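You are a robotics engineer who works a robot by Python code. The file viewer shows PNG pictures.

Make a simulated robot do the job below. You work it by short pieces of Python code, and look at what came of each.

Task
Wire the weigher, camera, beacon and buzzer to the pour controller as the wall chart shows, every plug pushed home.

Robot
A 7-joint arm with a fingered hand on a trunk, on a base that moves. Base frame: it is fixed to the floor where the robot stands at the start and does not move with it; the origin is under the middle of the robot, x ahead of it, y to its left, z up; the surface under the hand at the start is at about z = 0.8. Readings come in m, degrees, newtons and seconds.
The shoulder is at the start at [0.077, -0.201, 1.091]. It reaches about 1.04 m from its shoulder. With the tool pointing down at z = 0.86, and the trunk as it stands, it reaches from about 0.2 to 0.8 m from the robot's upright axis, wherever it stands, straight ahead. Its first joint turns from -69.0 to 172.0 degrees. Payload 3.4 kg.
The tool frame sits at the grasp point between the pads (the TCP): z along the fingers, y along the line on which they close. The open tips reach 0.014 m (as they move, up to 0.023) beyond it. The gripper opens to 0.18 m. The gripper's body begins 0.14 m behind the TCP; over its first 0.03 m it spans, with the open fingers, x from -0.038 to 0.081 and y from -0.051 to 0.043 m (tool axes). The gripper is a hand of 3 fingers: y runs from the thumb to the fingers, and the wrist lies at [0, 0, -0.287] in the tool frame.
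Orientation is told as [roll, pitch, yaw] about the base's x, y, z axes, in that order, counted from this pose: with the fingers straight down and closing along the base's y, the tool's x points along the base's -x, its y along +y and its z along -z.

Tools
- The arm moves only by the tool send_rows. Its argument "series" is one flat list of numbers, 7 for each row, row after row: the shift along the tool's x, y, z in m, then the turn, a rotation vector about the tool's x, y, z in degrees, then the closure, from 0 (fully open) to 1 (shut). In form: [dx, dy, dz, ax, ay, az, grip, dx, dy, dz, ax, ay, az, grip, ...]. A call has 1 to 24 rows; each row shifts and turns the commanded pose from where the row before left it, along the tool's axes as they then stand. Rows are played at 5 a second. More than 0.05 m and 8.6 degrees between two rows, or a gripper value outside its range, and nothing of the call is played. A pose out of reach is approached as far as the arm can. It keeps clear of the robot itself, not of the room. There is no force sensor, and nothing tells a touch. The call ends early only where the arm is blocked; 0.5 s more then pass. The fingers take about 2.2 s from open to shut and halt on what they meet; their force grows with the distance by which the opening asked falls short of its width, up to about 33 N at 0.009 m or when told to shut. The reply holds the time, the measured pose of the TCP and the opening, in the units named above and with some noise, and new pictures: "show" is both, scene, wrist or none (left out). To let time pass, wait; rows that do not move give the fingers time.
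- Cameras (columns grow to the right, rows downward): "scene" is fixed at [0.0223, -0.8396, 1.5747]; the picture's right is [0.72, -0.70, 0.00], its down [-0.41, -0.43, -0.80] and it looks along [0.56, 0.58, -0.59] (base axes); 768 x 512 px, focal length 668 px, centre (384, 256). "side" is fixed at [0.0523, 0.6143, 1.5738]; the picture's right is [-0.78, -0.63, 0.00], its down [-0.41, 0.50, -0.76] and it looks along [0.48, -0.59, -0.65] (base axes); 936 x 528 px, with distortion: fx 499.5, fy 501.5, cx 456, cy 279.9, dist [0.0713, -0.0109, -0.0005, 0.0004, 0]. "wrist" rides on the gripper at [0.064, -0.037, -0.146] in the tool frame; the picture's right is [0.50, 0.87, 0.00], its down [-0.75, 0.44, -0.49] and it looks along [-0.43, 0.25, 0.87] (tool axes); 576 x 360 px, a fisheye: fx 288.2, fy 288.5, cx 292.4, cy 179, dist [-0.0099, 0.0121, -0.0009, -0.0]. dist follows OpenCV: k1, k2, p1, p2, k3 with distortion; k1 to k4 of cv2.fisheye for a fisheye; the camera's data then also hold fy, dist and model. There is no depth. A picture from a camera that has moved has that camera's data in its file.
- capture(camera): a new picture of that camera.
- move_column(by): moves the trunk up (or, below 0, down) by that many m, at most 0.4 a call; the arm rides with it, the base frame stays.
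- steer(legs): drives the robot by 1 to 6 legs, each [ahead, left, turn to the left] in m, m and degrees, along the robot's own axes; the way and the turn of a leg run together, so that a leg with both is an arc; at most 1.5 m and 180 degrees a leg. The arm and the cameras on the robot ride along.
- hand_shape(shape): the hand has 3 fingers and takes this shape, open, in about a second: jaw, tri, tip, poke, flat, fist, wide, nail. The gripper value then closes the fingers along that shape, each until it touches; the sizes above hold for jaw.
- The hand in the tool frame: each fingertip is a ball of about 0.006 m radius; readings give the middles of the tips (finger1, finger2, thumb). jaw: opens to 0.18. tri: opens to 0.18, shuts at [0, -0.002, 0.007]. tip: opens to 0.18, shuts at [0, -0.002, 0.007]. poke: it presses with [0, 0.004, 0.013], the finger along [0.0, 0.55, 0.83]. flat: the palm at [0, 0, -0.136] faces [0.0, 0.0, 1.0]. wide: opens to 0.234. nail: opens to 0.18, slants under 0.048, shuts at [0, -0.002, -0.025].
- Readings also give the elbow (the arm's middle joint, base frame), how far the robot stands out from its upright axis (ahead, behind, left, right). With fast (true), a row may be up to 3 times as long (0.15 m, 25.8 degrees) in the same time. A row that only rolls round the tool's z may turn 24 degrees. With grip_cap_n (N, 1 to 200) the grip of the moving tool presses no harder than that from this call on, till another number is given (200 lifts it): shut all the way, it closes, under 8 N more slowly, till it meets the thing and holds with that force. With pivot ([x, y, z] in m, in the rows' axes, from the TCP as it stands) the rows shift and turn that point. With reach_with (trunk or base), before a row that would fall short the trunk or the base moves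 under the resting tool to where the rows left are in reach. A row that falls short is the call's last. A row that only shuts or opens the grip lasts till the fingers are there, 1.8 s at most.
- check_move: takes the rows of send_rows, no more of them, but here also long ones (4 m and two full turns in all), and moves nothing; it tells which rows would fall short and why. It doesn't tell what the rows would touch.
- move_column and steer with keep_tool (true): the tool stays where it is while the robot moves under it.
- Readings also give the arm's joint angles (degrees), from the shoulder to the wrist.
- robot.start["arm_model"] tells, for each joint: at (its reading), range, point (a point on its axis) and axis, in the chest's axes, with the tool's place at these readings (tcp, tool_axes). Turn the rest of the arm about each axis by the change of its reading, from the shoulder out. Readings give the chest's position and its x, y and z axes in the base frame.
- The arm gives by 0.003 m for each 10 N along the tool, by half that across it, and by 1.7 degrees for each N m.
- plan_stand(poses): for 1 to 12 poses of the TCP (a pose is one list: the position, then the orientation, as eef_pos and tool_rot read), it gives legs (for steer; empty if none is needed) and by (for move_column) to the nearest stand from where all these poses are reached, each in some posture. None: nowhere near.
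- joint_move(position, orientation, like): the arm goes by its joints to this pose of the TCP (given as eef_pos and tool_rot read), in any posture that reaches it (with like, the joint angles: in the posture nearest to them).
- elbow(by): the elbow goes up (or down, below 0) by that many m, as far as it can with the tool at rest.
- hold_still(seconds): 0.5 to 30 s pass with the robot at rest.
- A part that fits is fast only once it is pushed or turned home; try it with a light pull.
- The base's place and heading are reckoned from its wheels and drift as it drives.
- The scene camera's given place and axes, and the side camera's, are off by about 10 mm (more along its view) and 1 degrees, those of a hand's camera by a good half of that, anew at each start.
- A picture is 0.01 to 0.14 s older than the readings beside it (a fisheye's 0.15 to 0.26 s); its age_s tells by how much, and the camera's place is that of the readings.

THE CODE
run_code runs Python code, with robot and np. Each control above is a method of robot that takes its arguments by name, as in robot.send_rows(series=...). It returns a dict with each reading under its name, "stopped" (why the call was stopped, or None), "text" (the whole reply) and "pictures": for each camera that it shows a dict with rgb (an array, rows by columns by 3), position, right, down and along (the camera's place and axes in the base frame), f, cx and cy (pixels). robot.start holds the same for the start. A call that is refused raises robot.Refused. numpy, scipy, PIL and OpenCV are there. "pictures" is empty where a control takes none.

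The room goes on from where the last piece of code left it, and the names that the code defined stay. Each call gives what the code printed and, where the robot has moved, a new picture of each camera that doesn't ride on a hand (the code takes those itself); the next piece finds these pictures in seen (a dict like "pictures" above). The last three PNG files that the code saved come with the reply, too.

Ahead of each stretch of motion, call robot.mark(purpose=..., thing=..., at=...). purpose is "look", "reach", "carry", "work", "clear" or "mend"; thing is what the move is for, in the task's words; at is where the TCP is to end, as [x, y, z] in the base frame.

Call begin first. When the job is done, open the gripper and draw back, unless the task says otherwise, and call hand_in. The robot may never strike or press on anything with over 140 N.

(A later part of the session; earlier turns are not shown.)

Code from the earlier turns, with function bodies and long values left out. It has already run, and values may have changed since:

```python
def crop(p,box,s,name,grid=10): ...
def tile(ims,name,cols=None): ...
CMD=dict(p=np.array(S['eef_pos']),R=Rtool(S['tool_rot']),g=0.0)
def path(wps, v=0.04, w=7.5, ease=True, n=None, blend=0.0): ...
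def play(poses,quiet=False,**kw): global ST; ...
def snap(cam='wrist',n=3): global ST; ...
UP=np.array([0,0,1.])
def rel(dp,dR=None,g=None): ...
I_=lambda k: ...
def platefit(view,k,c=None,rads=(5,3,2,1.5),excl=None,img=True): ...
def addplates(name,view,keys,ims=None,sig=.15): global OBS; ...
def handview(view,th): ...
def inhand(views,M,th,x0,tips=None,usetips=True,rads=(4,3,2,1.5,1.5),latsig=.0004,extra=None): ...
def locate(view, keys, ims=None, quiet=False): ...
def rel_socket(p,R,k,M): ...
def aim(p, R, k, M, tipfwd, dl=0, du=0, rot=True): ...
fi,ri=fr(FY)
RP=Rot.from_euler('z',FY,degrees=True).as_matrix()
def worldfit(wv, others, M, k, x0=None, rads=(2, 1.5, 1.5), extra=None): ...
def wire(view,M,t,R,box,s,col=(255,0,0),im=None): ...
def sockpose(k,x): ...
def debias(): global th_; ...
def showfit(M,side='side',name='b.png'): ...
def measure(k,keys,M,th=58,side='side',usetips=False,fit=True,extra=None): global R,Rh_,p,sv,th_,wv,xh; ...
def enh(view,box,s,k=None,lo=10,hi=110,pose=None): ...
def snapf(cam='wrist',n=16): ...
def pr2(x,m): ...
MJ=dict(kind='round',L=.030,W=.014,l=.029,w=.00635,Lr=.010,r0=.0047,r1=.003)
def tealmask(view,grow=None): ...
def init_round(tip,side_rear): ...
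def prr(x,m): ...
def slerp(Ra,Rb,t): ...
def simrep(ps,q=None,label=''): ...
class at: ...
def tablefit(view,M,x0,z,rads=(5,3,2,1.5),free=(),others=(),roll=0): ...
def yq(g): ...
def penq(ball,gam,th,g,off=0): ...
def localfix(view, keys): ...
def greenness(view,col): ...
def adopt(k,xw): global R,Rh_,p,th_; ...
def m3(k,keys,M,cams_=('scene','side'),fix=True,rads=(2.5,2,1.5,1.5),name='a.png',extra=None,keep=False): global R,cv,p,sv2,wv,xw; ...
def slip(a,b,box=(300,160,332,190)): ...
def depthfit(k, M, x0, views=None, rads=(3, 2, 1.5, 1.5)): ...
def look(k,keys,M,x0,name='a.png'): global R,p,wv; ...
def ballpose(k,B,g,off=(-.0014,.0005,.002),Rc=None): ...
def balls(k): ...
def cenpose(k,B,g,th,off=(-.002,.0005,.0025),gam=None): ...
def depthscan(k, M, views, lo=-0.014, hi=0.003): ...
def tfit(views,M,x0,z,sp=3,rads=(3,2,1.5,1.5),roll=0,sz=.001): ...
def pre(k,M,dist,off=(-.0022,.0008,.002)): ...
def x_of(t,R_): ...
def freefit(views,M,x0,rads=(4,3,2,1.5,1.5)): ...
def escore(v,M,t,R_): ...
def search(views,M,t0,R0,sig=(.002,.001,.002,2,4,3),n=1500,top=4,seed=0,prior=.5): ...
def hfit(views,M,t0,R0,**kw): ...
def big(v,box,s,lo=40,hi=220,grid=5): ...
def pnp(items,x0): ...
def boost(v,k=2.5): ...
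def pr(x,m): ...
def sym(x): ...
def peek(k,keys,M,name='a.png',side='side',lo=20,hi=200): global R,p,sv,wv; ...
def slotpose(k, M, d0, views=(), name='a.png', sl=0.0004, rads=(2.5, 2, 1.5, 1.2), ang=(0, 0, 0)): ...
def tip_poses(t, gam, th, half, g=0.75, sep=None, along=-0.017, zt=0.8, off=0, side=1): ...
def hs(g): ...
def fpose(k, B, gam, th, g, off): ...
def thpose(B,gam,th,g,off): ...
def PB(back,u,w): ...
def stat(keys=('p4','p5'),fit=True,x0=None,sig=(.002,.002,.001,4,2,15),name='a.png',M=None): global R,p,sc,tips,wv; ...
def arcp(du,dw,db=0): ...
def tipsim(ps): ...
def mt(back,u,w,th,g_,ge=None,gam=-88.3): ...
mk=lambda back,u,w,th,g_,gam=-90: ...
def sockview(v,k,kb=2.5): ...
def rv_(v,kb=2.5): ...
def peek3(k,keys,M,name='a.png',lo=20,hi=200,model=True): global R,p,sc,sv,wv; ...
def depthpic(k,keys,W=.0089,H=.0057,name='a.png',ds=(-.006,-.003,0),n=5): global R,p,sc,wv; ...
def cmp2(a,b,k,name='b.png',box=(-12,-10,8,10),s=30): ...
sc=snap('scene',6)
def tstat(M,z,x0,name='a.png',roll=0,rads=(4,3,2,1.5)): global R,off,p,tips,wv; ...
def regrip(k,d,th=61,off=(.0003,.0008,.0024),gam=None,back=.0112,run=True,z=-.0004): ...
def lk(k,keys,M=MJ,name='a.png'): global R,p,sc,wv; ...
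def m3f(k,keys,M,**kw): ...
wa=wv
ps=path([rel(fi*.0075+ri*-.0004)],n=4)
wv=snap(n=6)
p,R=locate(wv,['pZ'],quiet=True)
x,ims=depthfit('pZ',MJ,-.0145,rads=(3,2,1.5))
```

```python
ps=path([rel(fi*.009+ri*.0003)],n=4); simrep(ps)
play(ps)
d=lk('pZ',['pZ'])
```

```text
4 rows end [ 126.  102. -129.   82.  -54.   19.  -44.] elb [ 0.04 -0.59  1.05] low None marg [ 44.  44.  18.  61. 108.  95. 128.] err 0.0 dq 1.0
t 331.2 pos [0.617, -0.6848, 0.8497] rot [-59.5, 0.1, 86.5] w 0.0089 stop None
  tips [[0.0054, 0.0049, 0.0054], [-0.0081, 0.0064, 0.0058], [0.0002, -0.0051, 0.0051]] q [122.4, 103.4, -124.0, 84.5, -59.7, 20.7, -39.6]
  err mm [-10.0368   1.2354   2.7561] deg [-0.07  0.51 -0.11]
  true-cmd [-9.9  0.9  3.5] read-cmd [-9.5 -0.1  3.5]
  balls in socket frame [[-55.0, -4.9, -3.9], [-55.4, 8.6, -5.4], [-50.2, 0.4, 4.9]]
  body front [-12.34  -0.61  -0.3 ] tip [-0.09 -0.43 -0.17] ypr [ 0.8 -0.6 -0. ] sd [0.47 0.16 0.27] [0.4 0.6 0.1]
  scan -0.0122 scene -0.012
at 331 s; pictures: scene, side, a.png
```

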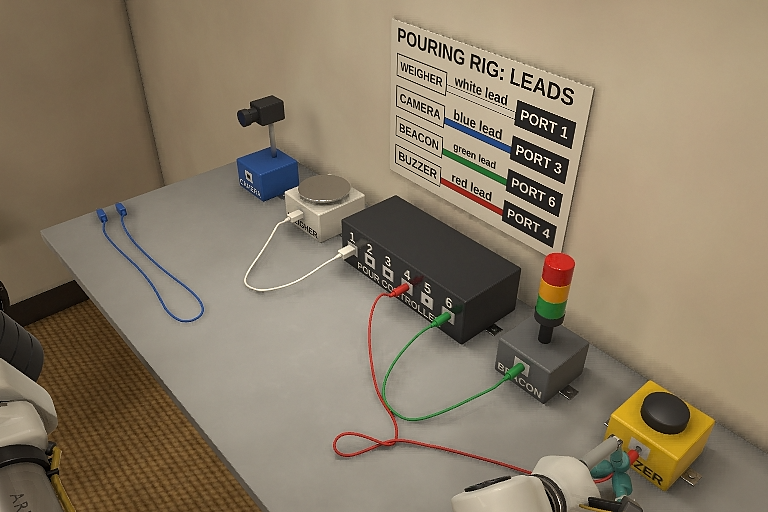

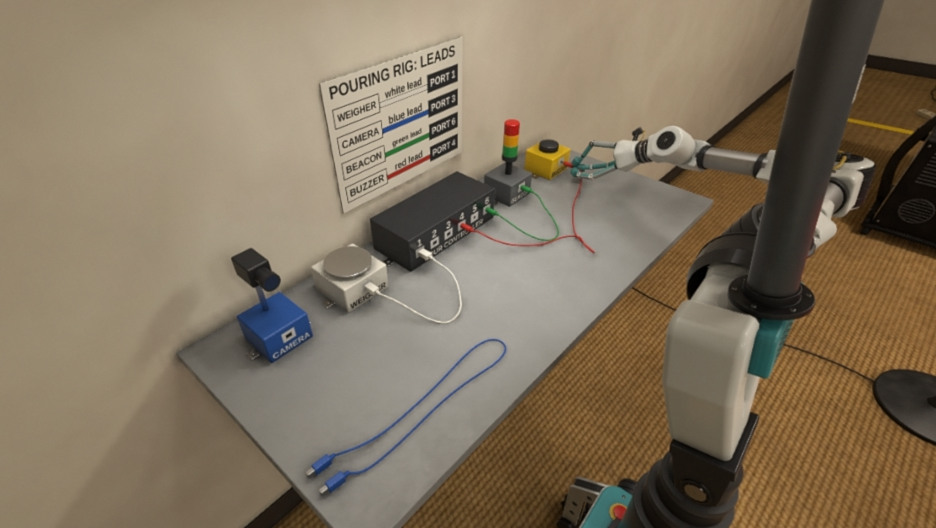

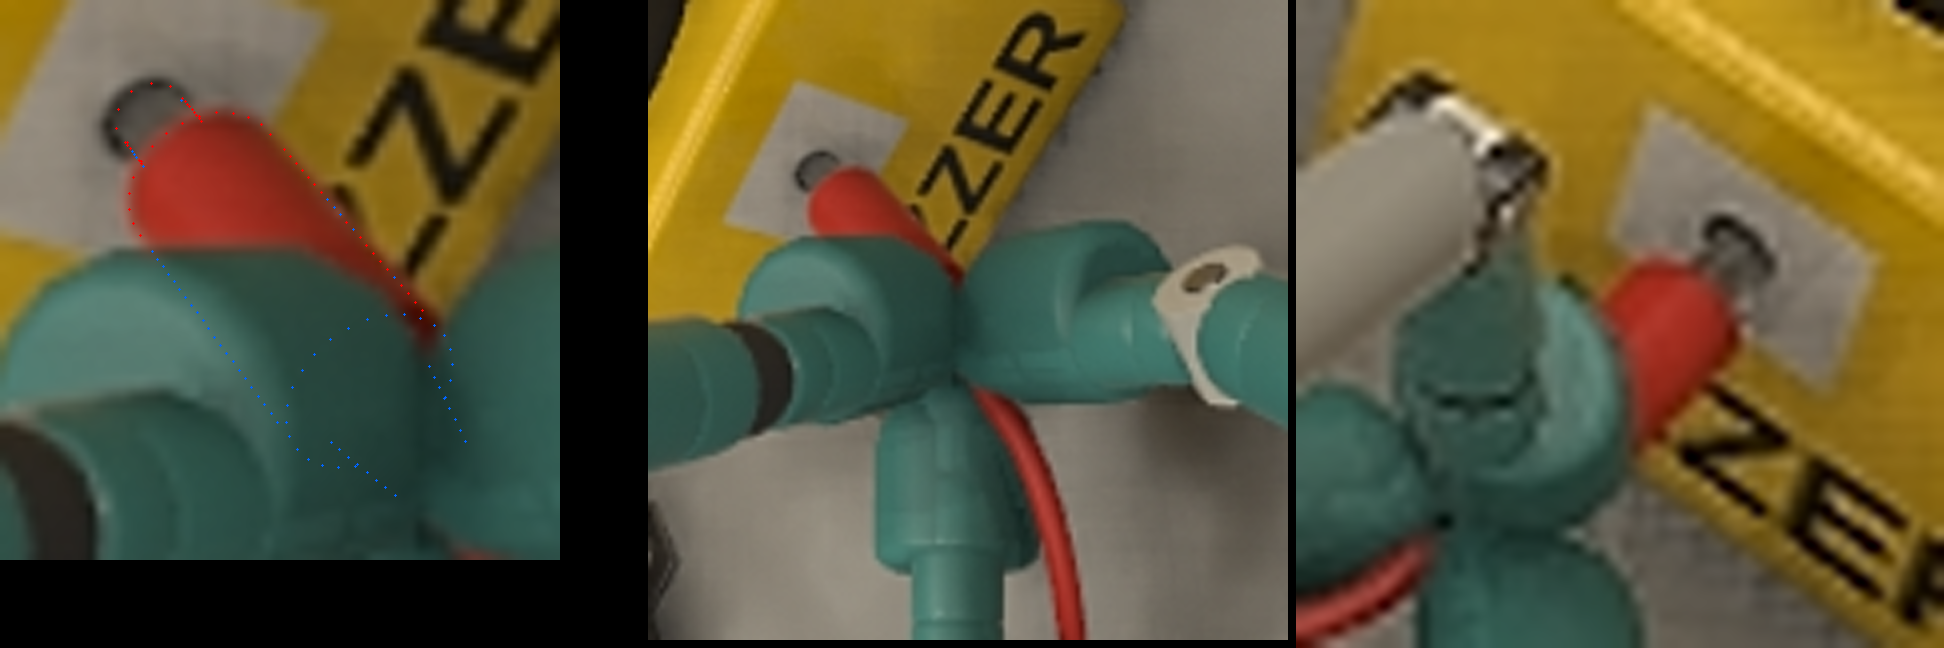

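```python
ps=[rel(UP*.001-ri*.0005),rel(fi*.0015+UP*.0017-ri*.0007),rel(fi*.003+UP*.0017-ri*.0007)]
play(ps)
d=lk('pZ',['pZ'])
```

```text
t 332.1 pos [0.6206, -0.6847, 0.8501] rot [-59.4, 0.2, 86.4] w 0.0094 stop None
  tips [[0.0042, 0.006, 0.0048], [-0.0077, 0.008, 0.0063], [-0.0001, -0.0043, 0.005]] q [122.2, 103.0, -123.8, 84.2, -59.9, 20.9, -39.2]
  err mm [-9.4765  0.8353  1.4561] deg [-0.16  0.61 -0.21]
  true-cmd [-12.    0.1   2.8] read-cmd [-11.9  -0.8   2.5]
  balls in socket frame [[-55.1, -3.9, -3.5], [-54.9, 8.0, -6.1], [-49.7, 0.5, 5.2]]
  body front [-11.38  -0.47  -0.24] tip [-0.88 -0.38 -0.19] ypr [ 0.5 -0.3 -0. ] sd [0.48 0.17 0.27] [0.5 0.7 0.1]
  scan -0.0105 scene -0.011
at 332 s; pictures: scene, side, a.png
```

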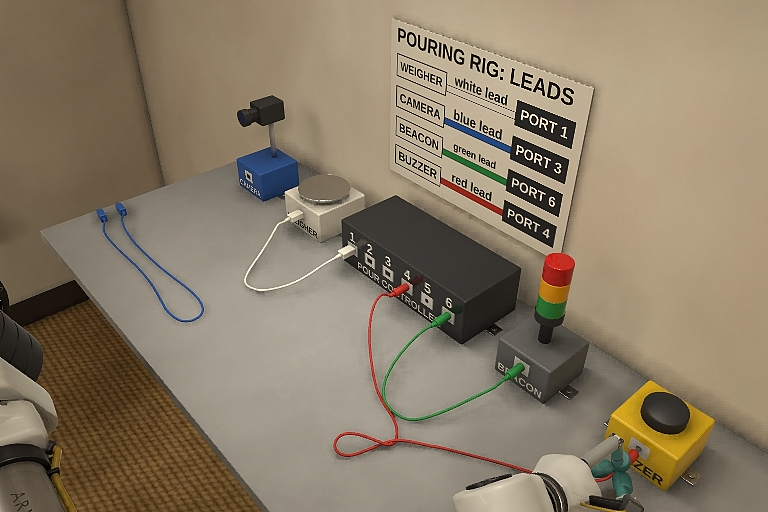

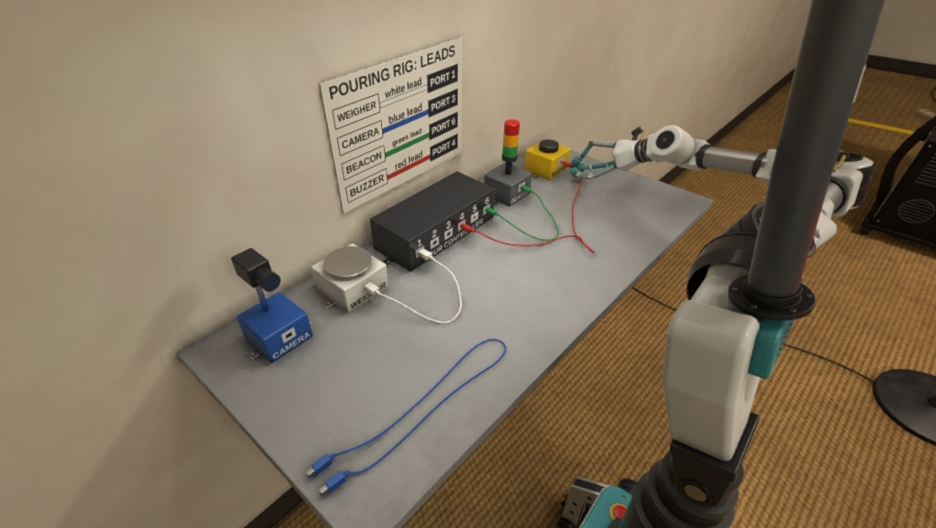

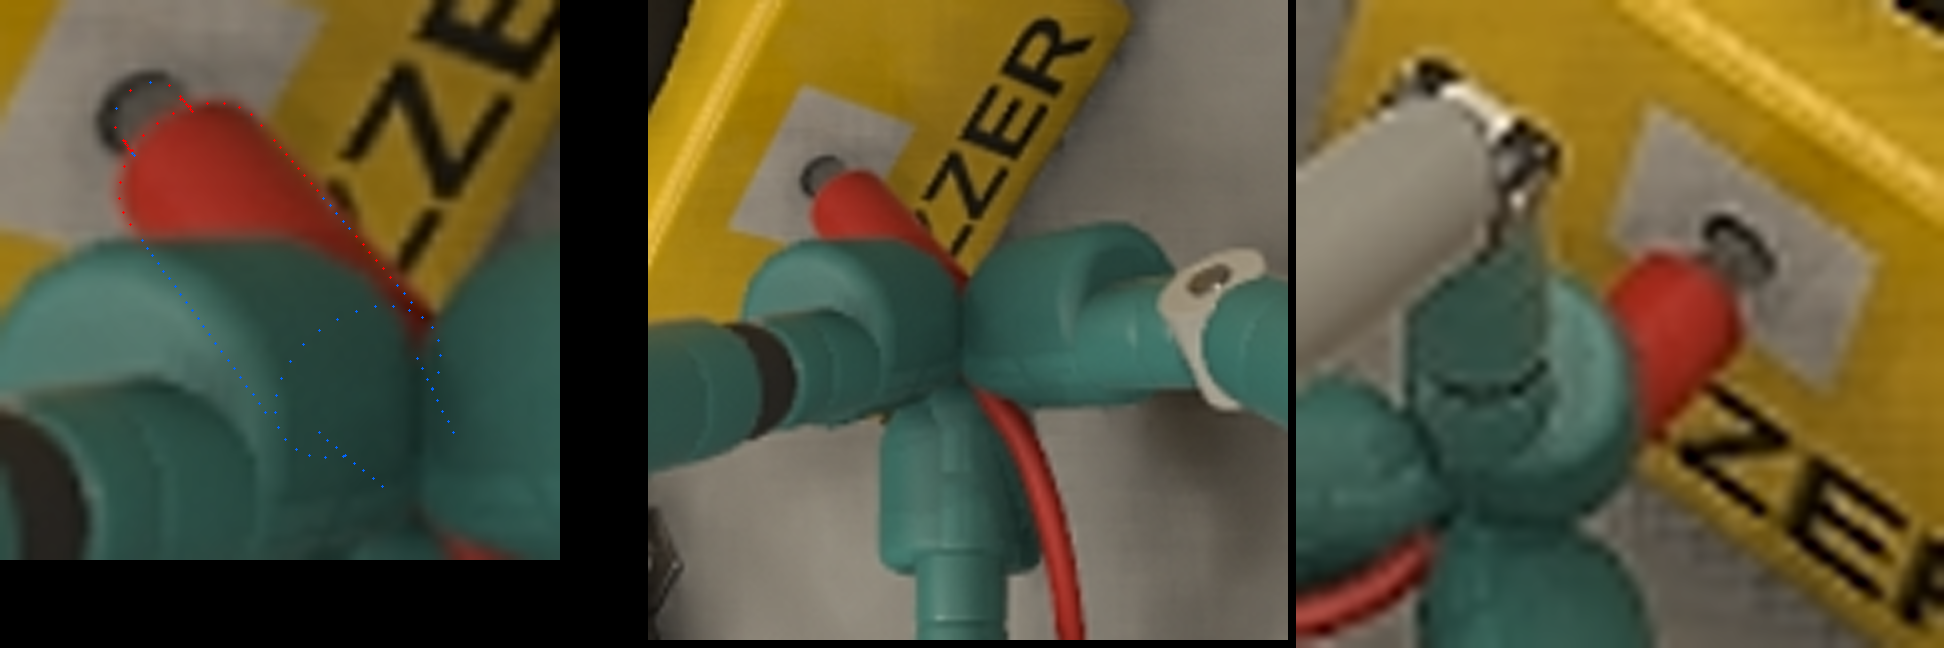

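```python
ps=[rel(UP*.001+fi*.001),rel(fi*.0035+UP*.0012),rel(fi*.006+UP*.0012)]
play(ps)
d=lk('pZ',['pZ'])
```

```text
t 333.0 pos [0.628, -0.6852, 0.8516] rot [-59.6, 0.2, 86.6] w 0.0092 stop None
  tips [[0.0042, 0.006, 0.0048], [-0.0077, 0.008, 0.0063], [-0.0001, -0.0043, 0.005]] q [122.5, 101.8, -124.3, 83.3, -59.0, 20.7, -39.4]
  err mm [-8.0634  0.7319  1.7561] deg [-0.18  0.41 -0.01]
  true-cmd [-8.5  0.6  1.2] read-cmd [-7.8  0.1  1.9]
  balls in socket frame [[-45.7, -3.3, -3.9], [-45.5, 8.6, -6.5], [-40.3, 1.1, 4.8]]
  body front [-4.08 -0.23 -0.13] tip [-0.33 -0.17 -0.1 ] ypr [ 1.  -0.5 -0. ] sd [0.46 0.17 0.27] [0.5 0.7 0.1]
  scan -0.0037 scene -0.0025
at 333 s; pictures: scene, side, a.png
```

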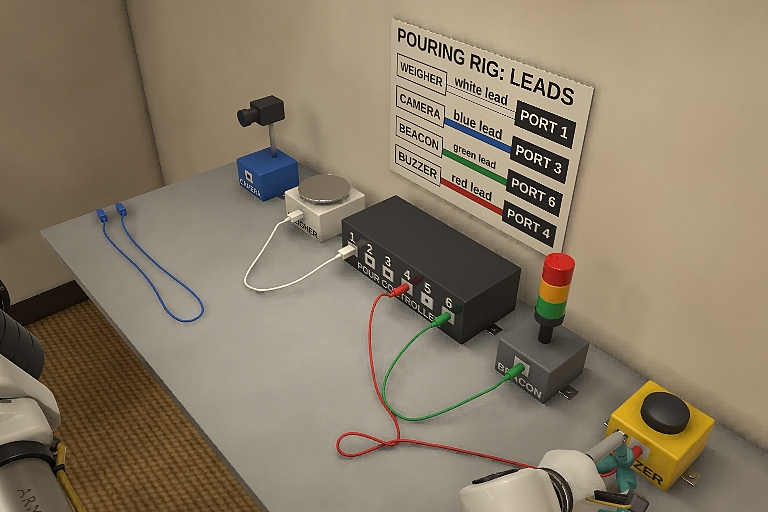

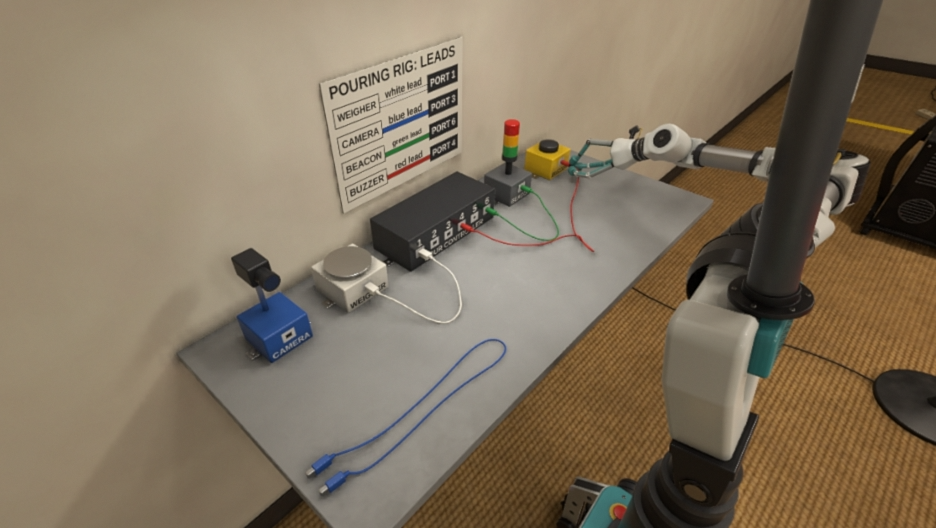

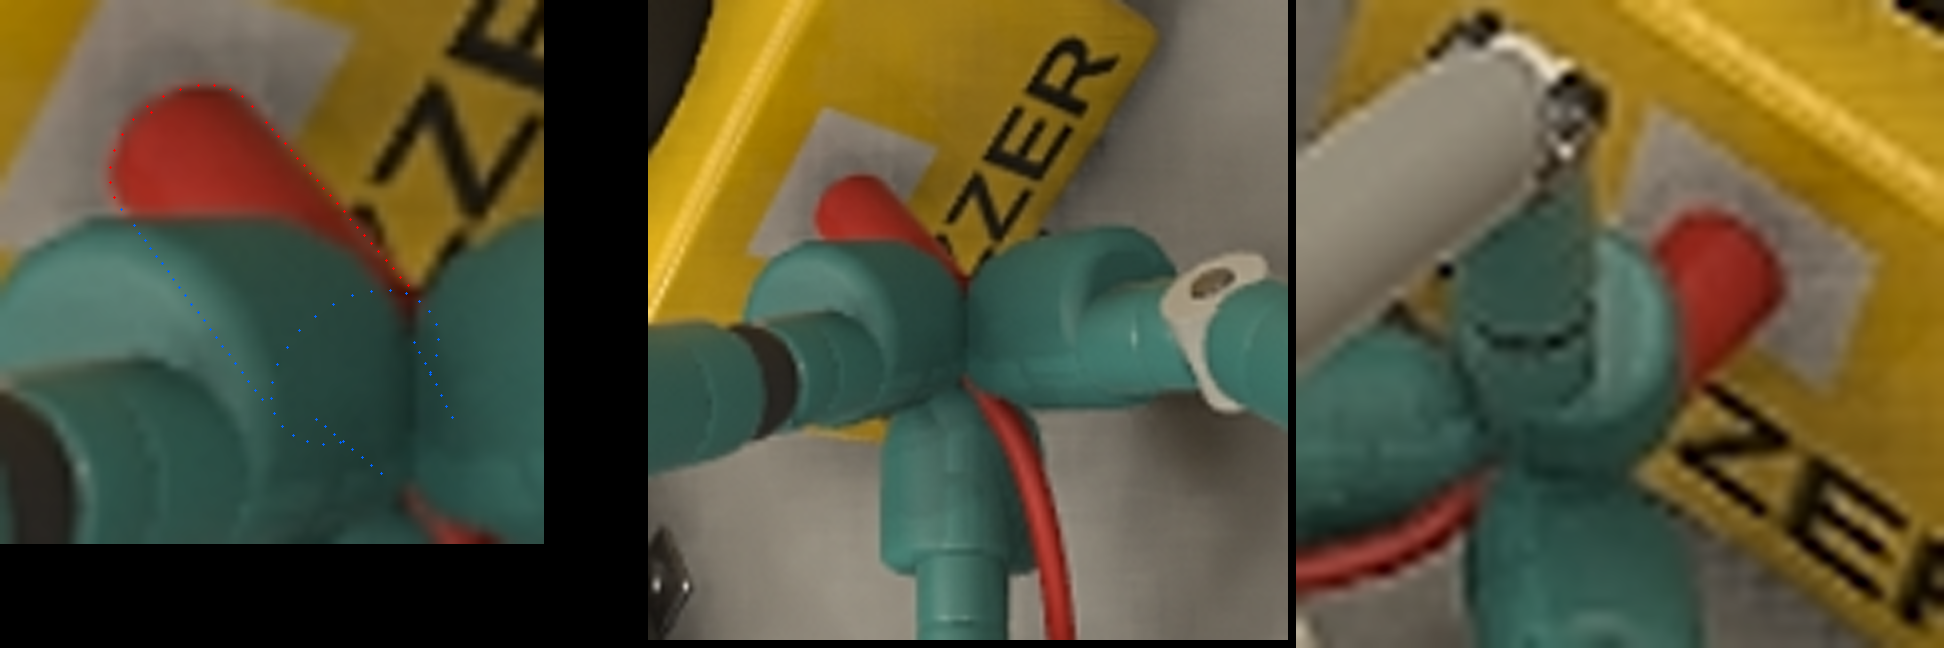

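```python
sa=sc
ps=path([rel(fi*.006)],n=3)
play(ps)
d=lk('pZ',['pZ']); cmp2(sa,sc,'pZ')
```

```text
t 334.0 pos [0.6305, -0.685, 0.8514] rot [-59.3, 0.2, 86.4] w 0.009 stop None
  tips [[0.0035, 0.0062, 0.0053], [-0.0077, 0.008, 0.0063], [-0.0002, -0.0023, 0.0041]] q [122.5, 101.0, -124.9, 82.7, -58.3, 20.3, -39.6]
  err mm [-11.5503   1.3285   1.5561] deg [-0.16  0.71 -0.21]
  true-cmd [-11.8  -0.4   3.2] read-cmd [-11.8  -0.6   3. ]
  balls in socket frame [[-42.6, -3.7, -2.4], [-42.7, 7.5, -4.5], [-39.4, 0.1, 5.5]]
  body front [ 0. -0. -0.] tip [ 0.5 -0.  -0. ] ypr [ 0. -0.  0.] sd [0.48 0.21 0.28] [0.7 0.7 0.1]
  scan 0.0 scene 0.0003
at 334 s; pictures: scene, side, a.png, b.png
```

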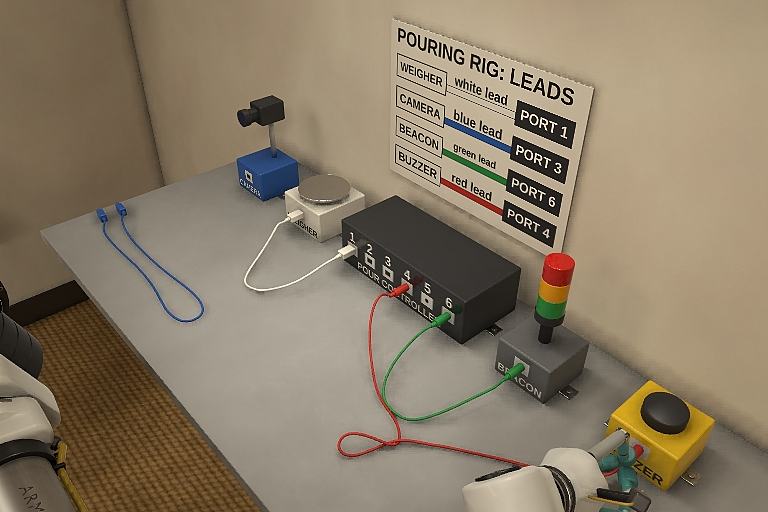

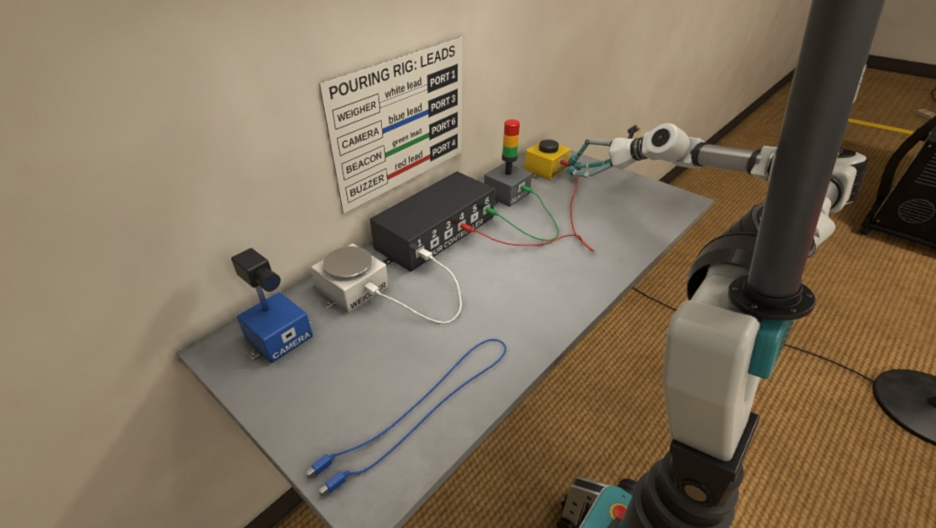

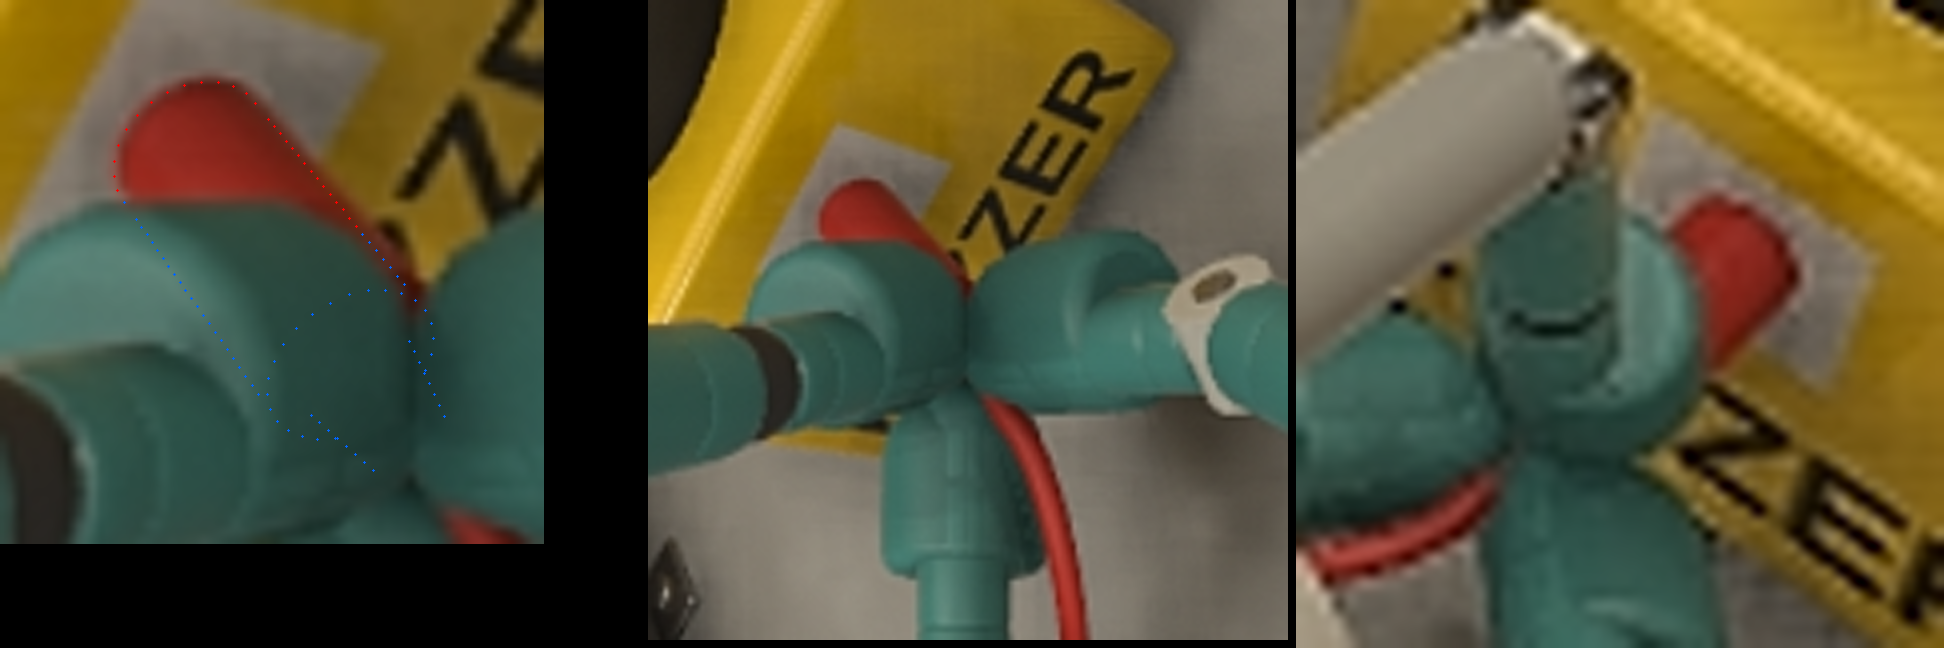

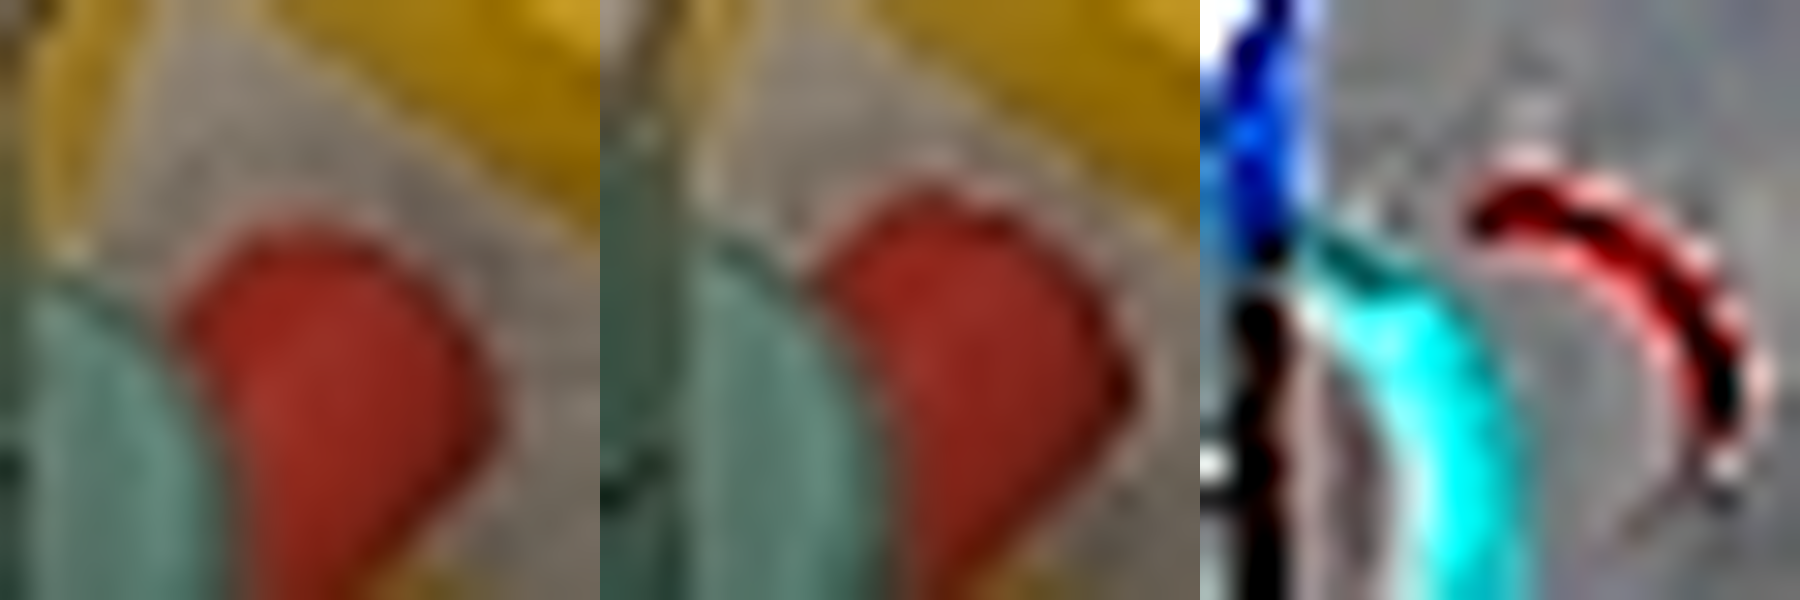

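```python
sa=sc
play([rel(fi*.0015)])
d=lk('pZ',['pZ']); cmp2(sa,sc,'pZ')
```

```text
t 334.3 pos [0.6308, -0.6851, 0.8514] rot [-59.3, 0.2, 86.4] w 0.0095 stop None
  tips [[0.0035, 0.0062, 0.0053], [-0.0077, 0.008, 0.0063], [-0.0002, -0.0023, 0.0041]] q [122.6, 101.0, -125.0, 82.6, -58.2, 20.3, -39.7]
  err mm [-12.747    1.3277   1.5561] deg [-0.16  0.71 -0.21]
  true-cmd [-13.1  -0.5   2.9] read-cmd [-13.   -0.6   3. ]
  balls in socket frame [[-42.5, -3.8, -2.7], [-42.6, 7.4, -4.8], [-39.2, -0.1, 5.2]]
  body front [ 0. -0. -0.] tip [ 0.5 -0.  -0. ] ypr [ 0. -0.  0.] sd [0.49 0.21 0.28] [0.7 0.7 0.1]
  scan 0.0 scene 0.0
at 334 s; pictures: scene, side, a.png, b.png
```

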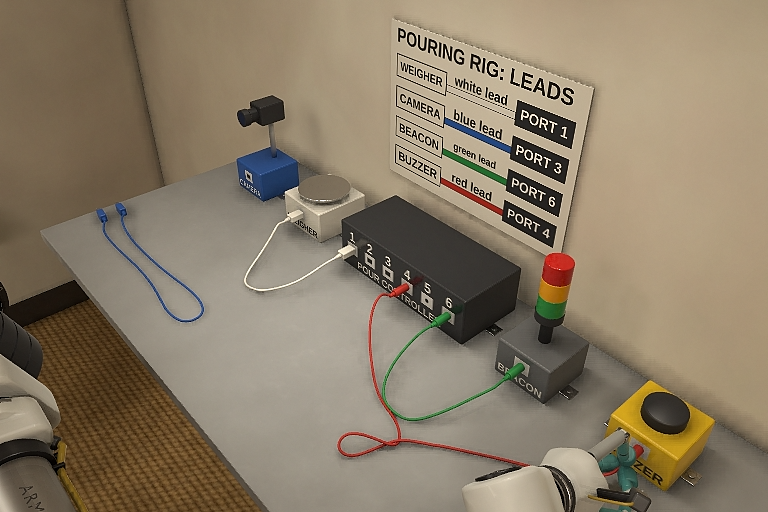

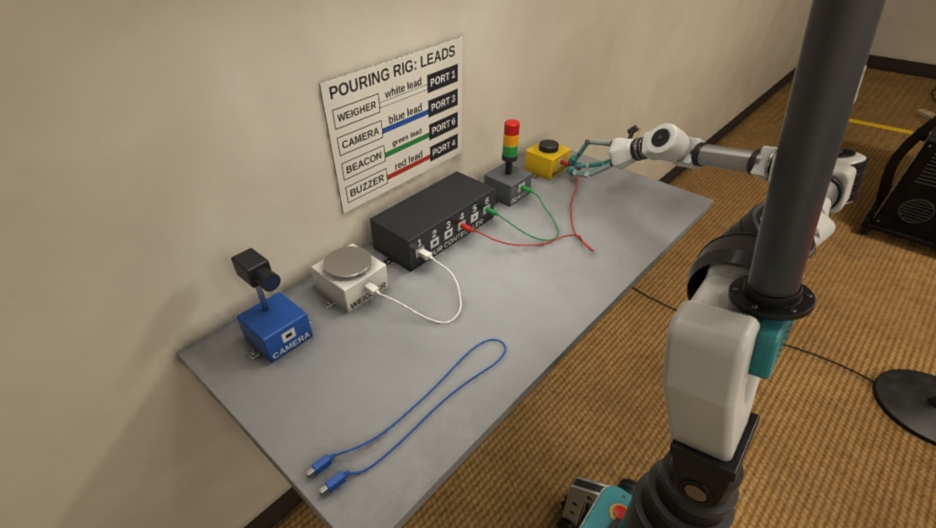

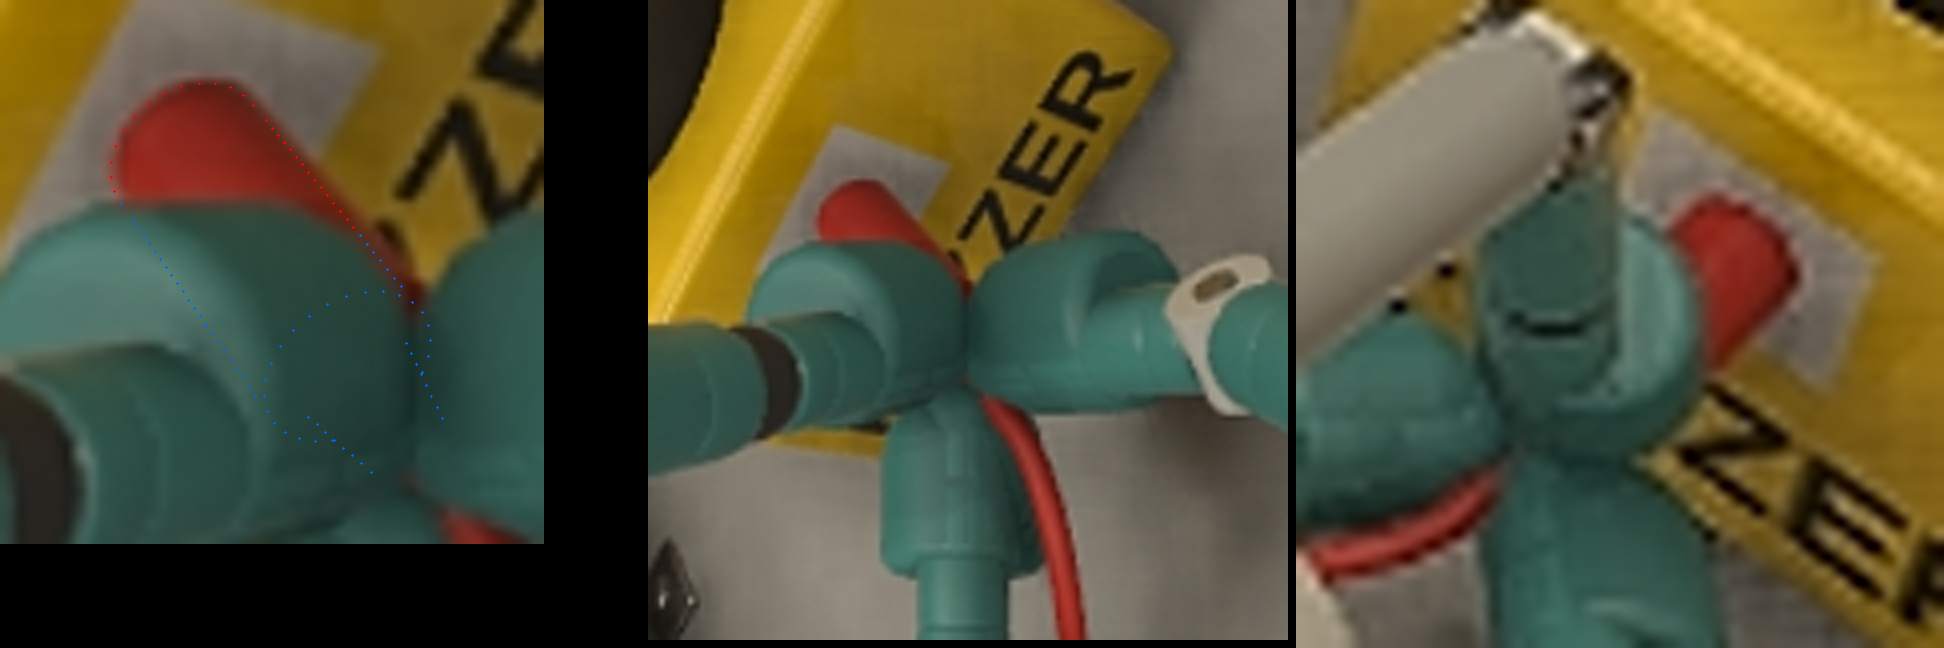

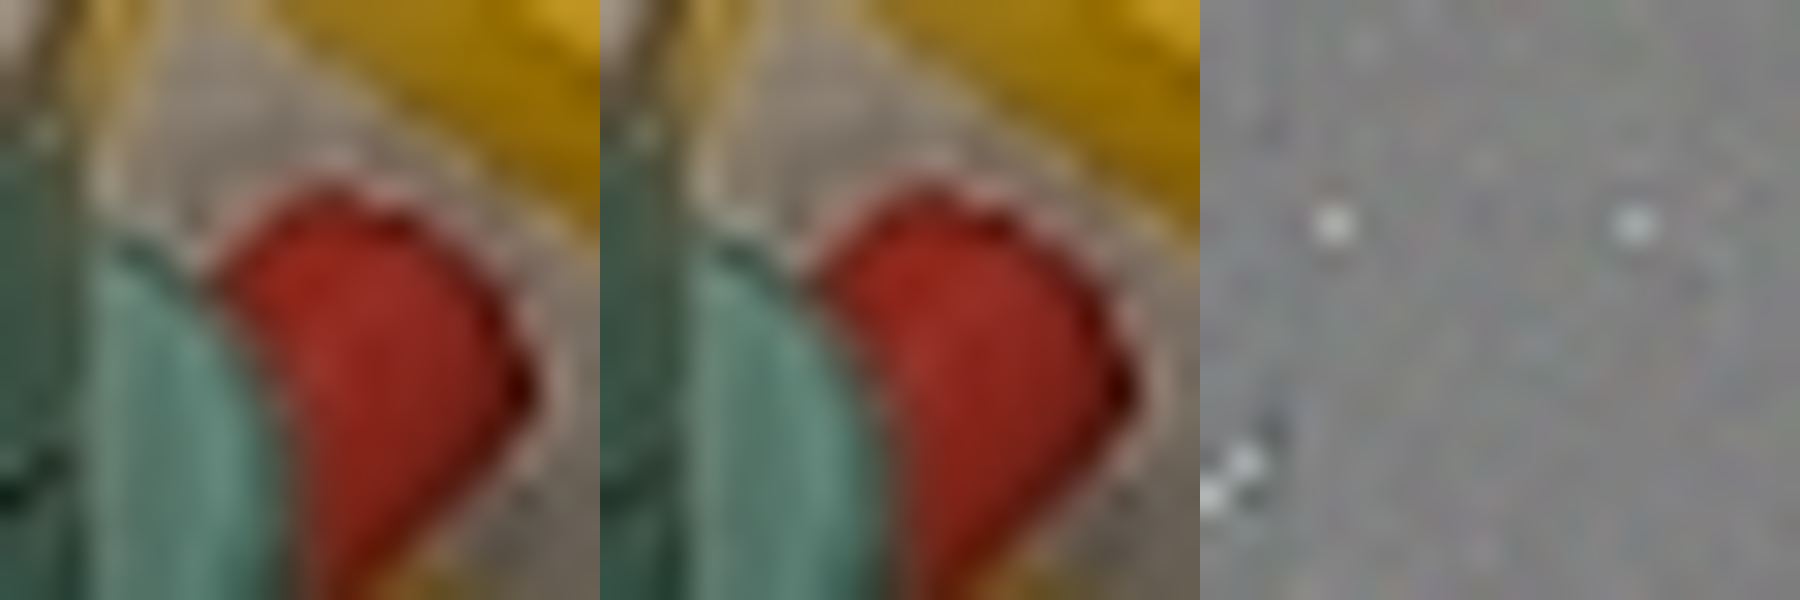

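```python
sa=sc
ps=path([rel(-fi*.0145-UP*.0015)],n=5); simrep(ps)
play(ps,grip_cap_n=15)
d=lk('pZ',['pZ']); cmp2(sa,sc,'pZ')
```

```text
5 rows end [ 125.  101. -129.   82.  -53.   19.  -45.] elb [ 0.04 -0.59  1.05] low None marg [ 44.  46.  16.  62. 111.  96. 126.] err 0.0 dq 1.0
t 335.5 pos [0.6291, -0.6839, 0.8507] rot [-59.6, 0.3, 86.6] w 0.0084 stop None
  tips [[0.0042, 0.0052, 0.0053], [-0.0077, 0.0054, 0.0067], [0.0002, -0.0049, 0.005]] q [121.9, 102.0, -124.1, 83.7, -58.6, 19.9, -39.8]
  err mm [0.0213 1.5692 2.3561] deg [-0.28  0.42 -0.01]
  true-cmd [1.  0.9 2.5] read-cmd [0.5 0.8 1.8]
  balls in socket frame [[-42.3, -3.1, -3.7], [-41.3, 8.9, -4.6], [-37.5, 1.0, 5.1]]
  body front [-0.19 -0.19 -0.12] tip [ 0.31 -0.18 -0.11] ypr [ 0.8 -0.3 -0. ] sd [0.47 0.17 0.27] [0.5 0.7 0.1]
  scan -0.0002 scene 0.0
at 336 s; pictures: scene, side, a.png, b.png
```

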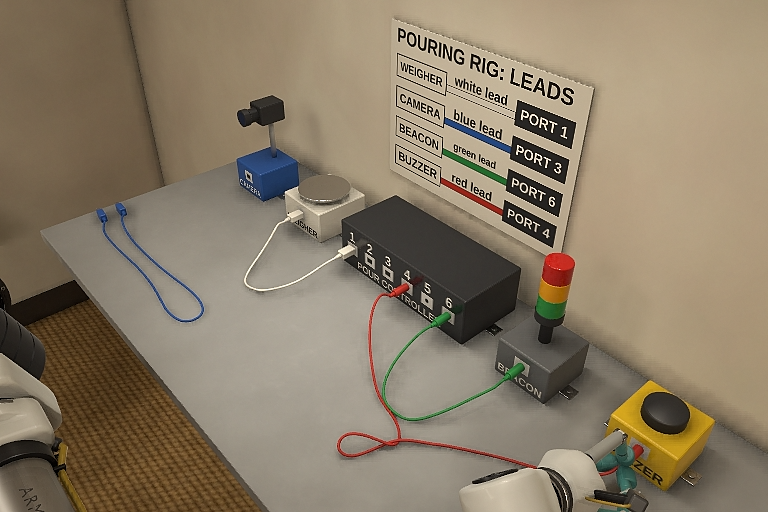

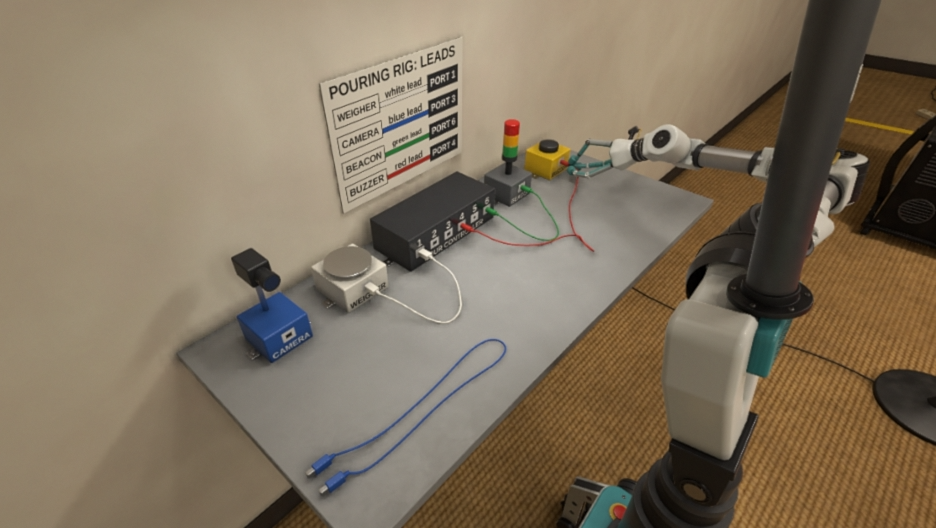

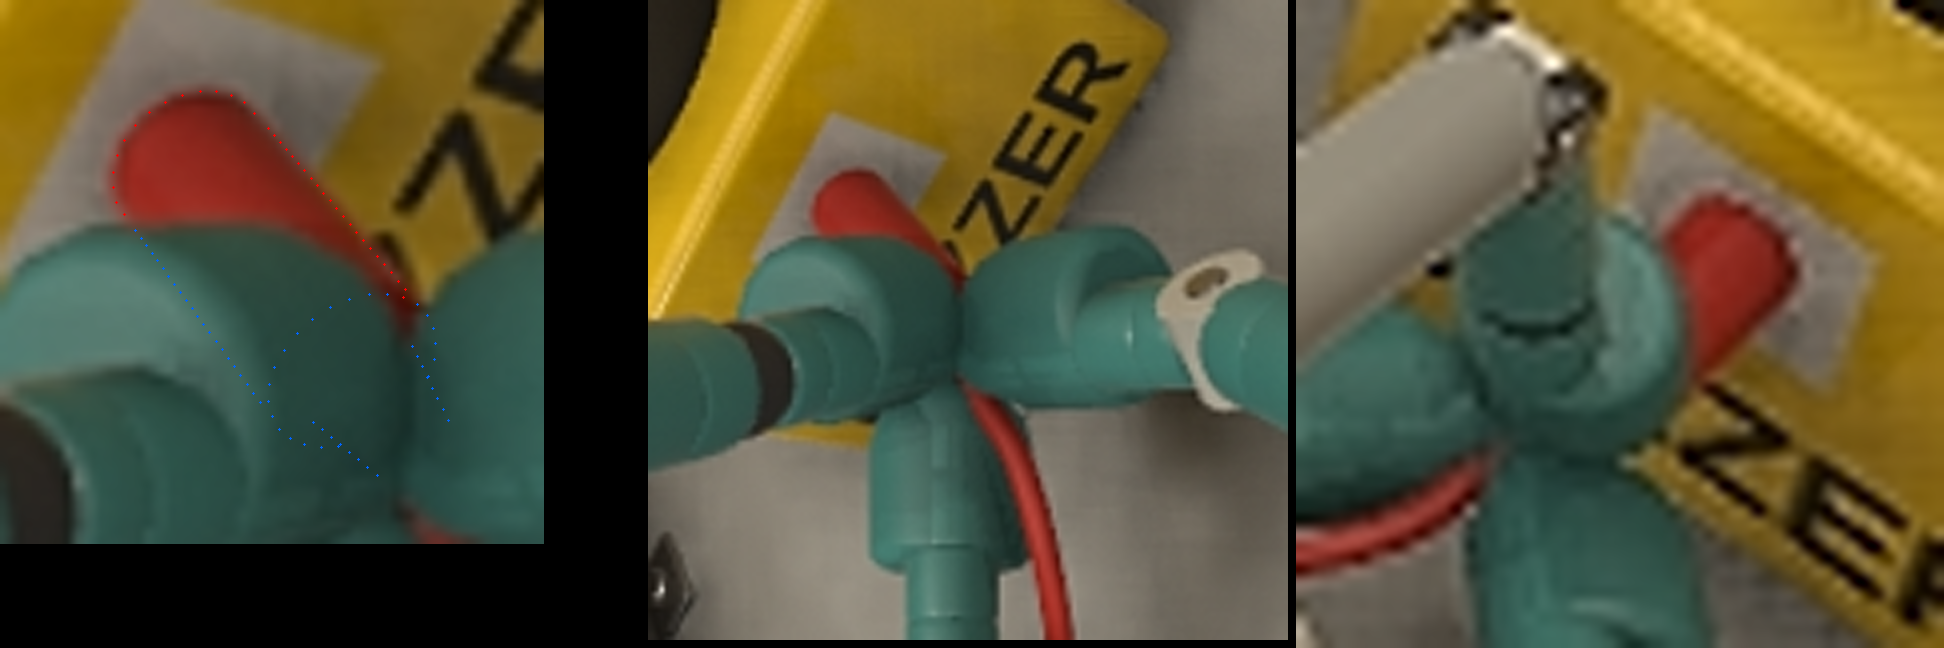

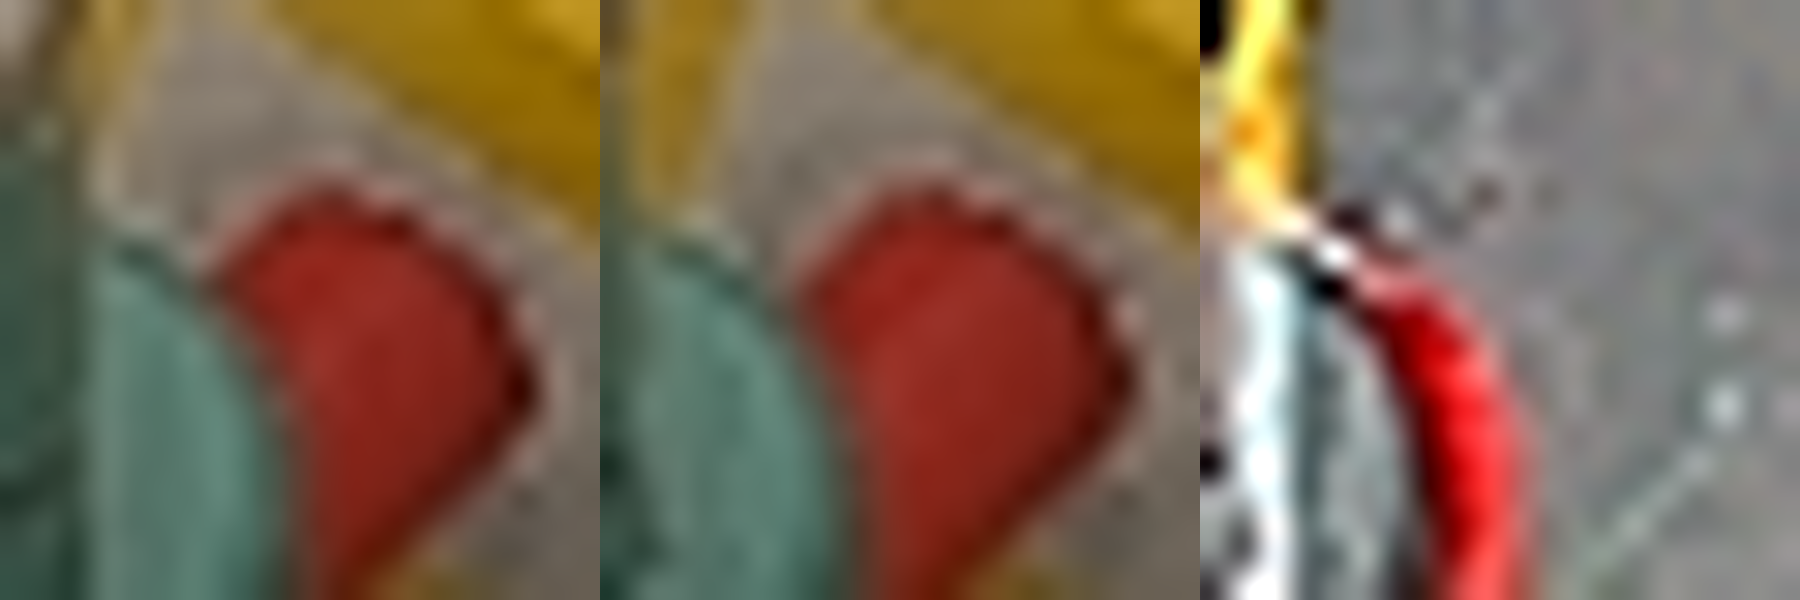

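```python
sv=snap('side',16); sc=snap('scene',16)
tile([crop(sv,(295,445,365,505),14,None,10),crop(sc,(85,192,140,240),17,None,10)],'a.png')
```

```text
at 336 s; pictures: a.png
```

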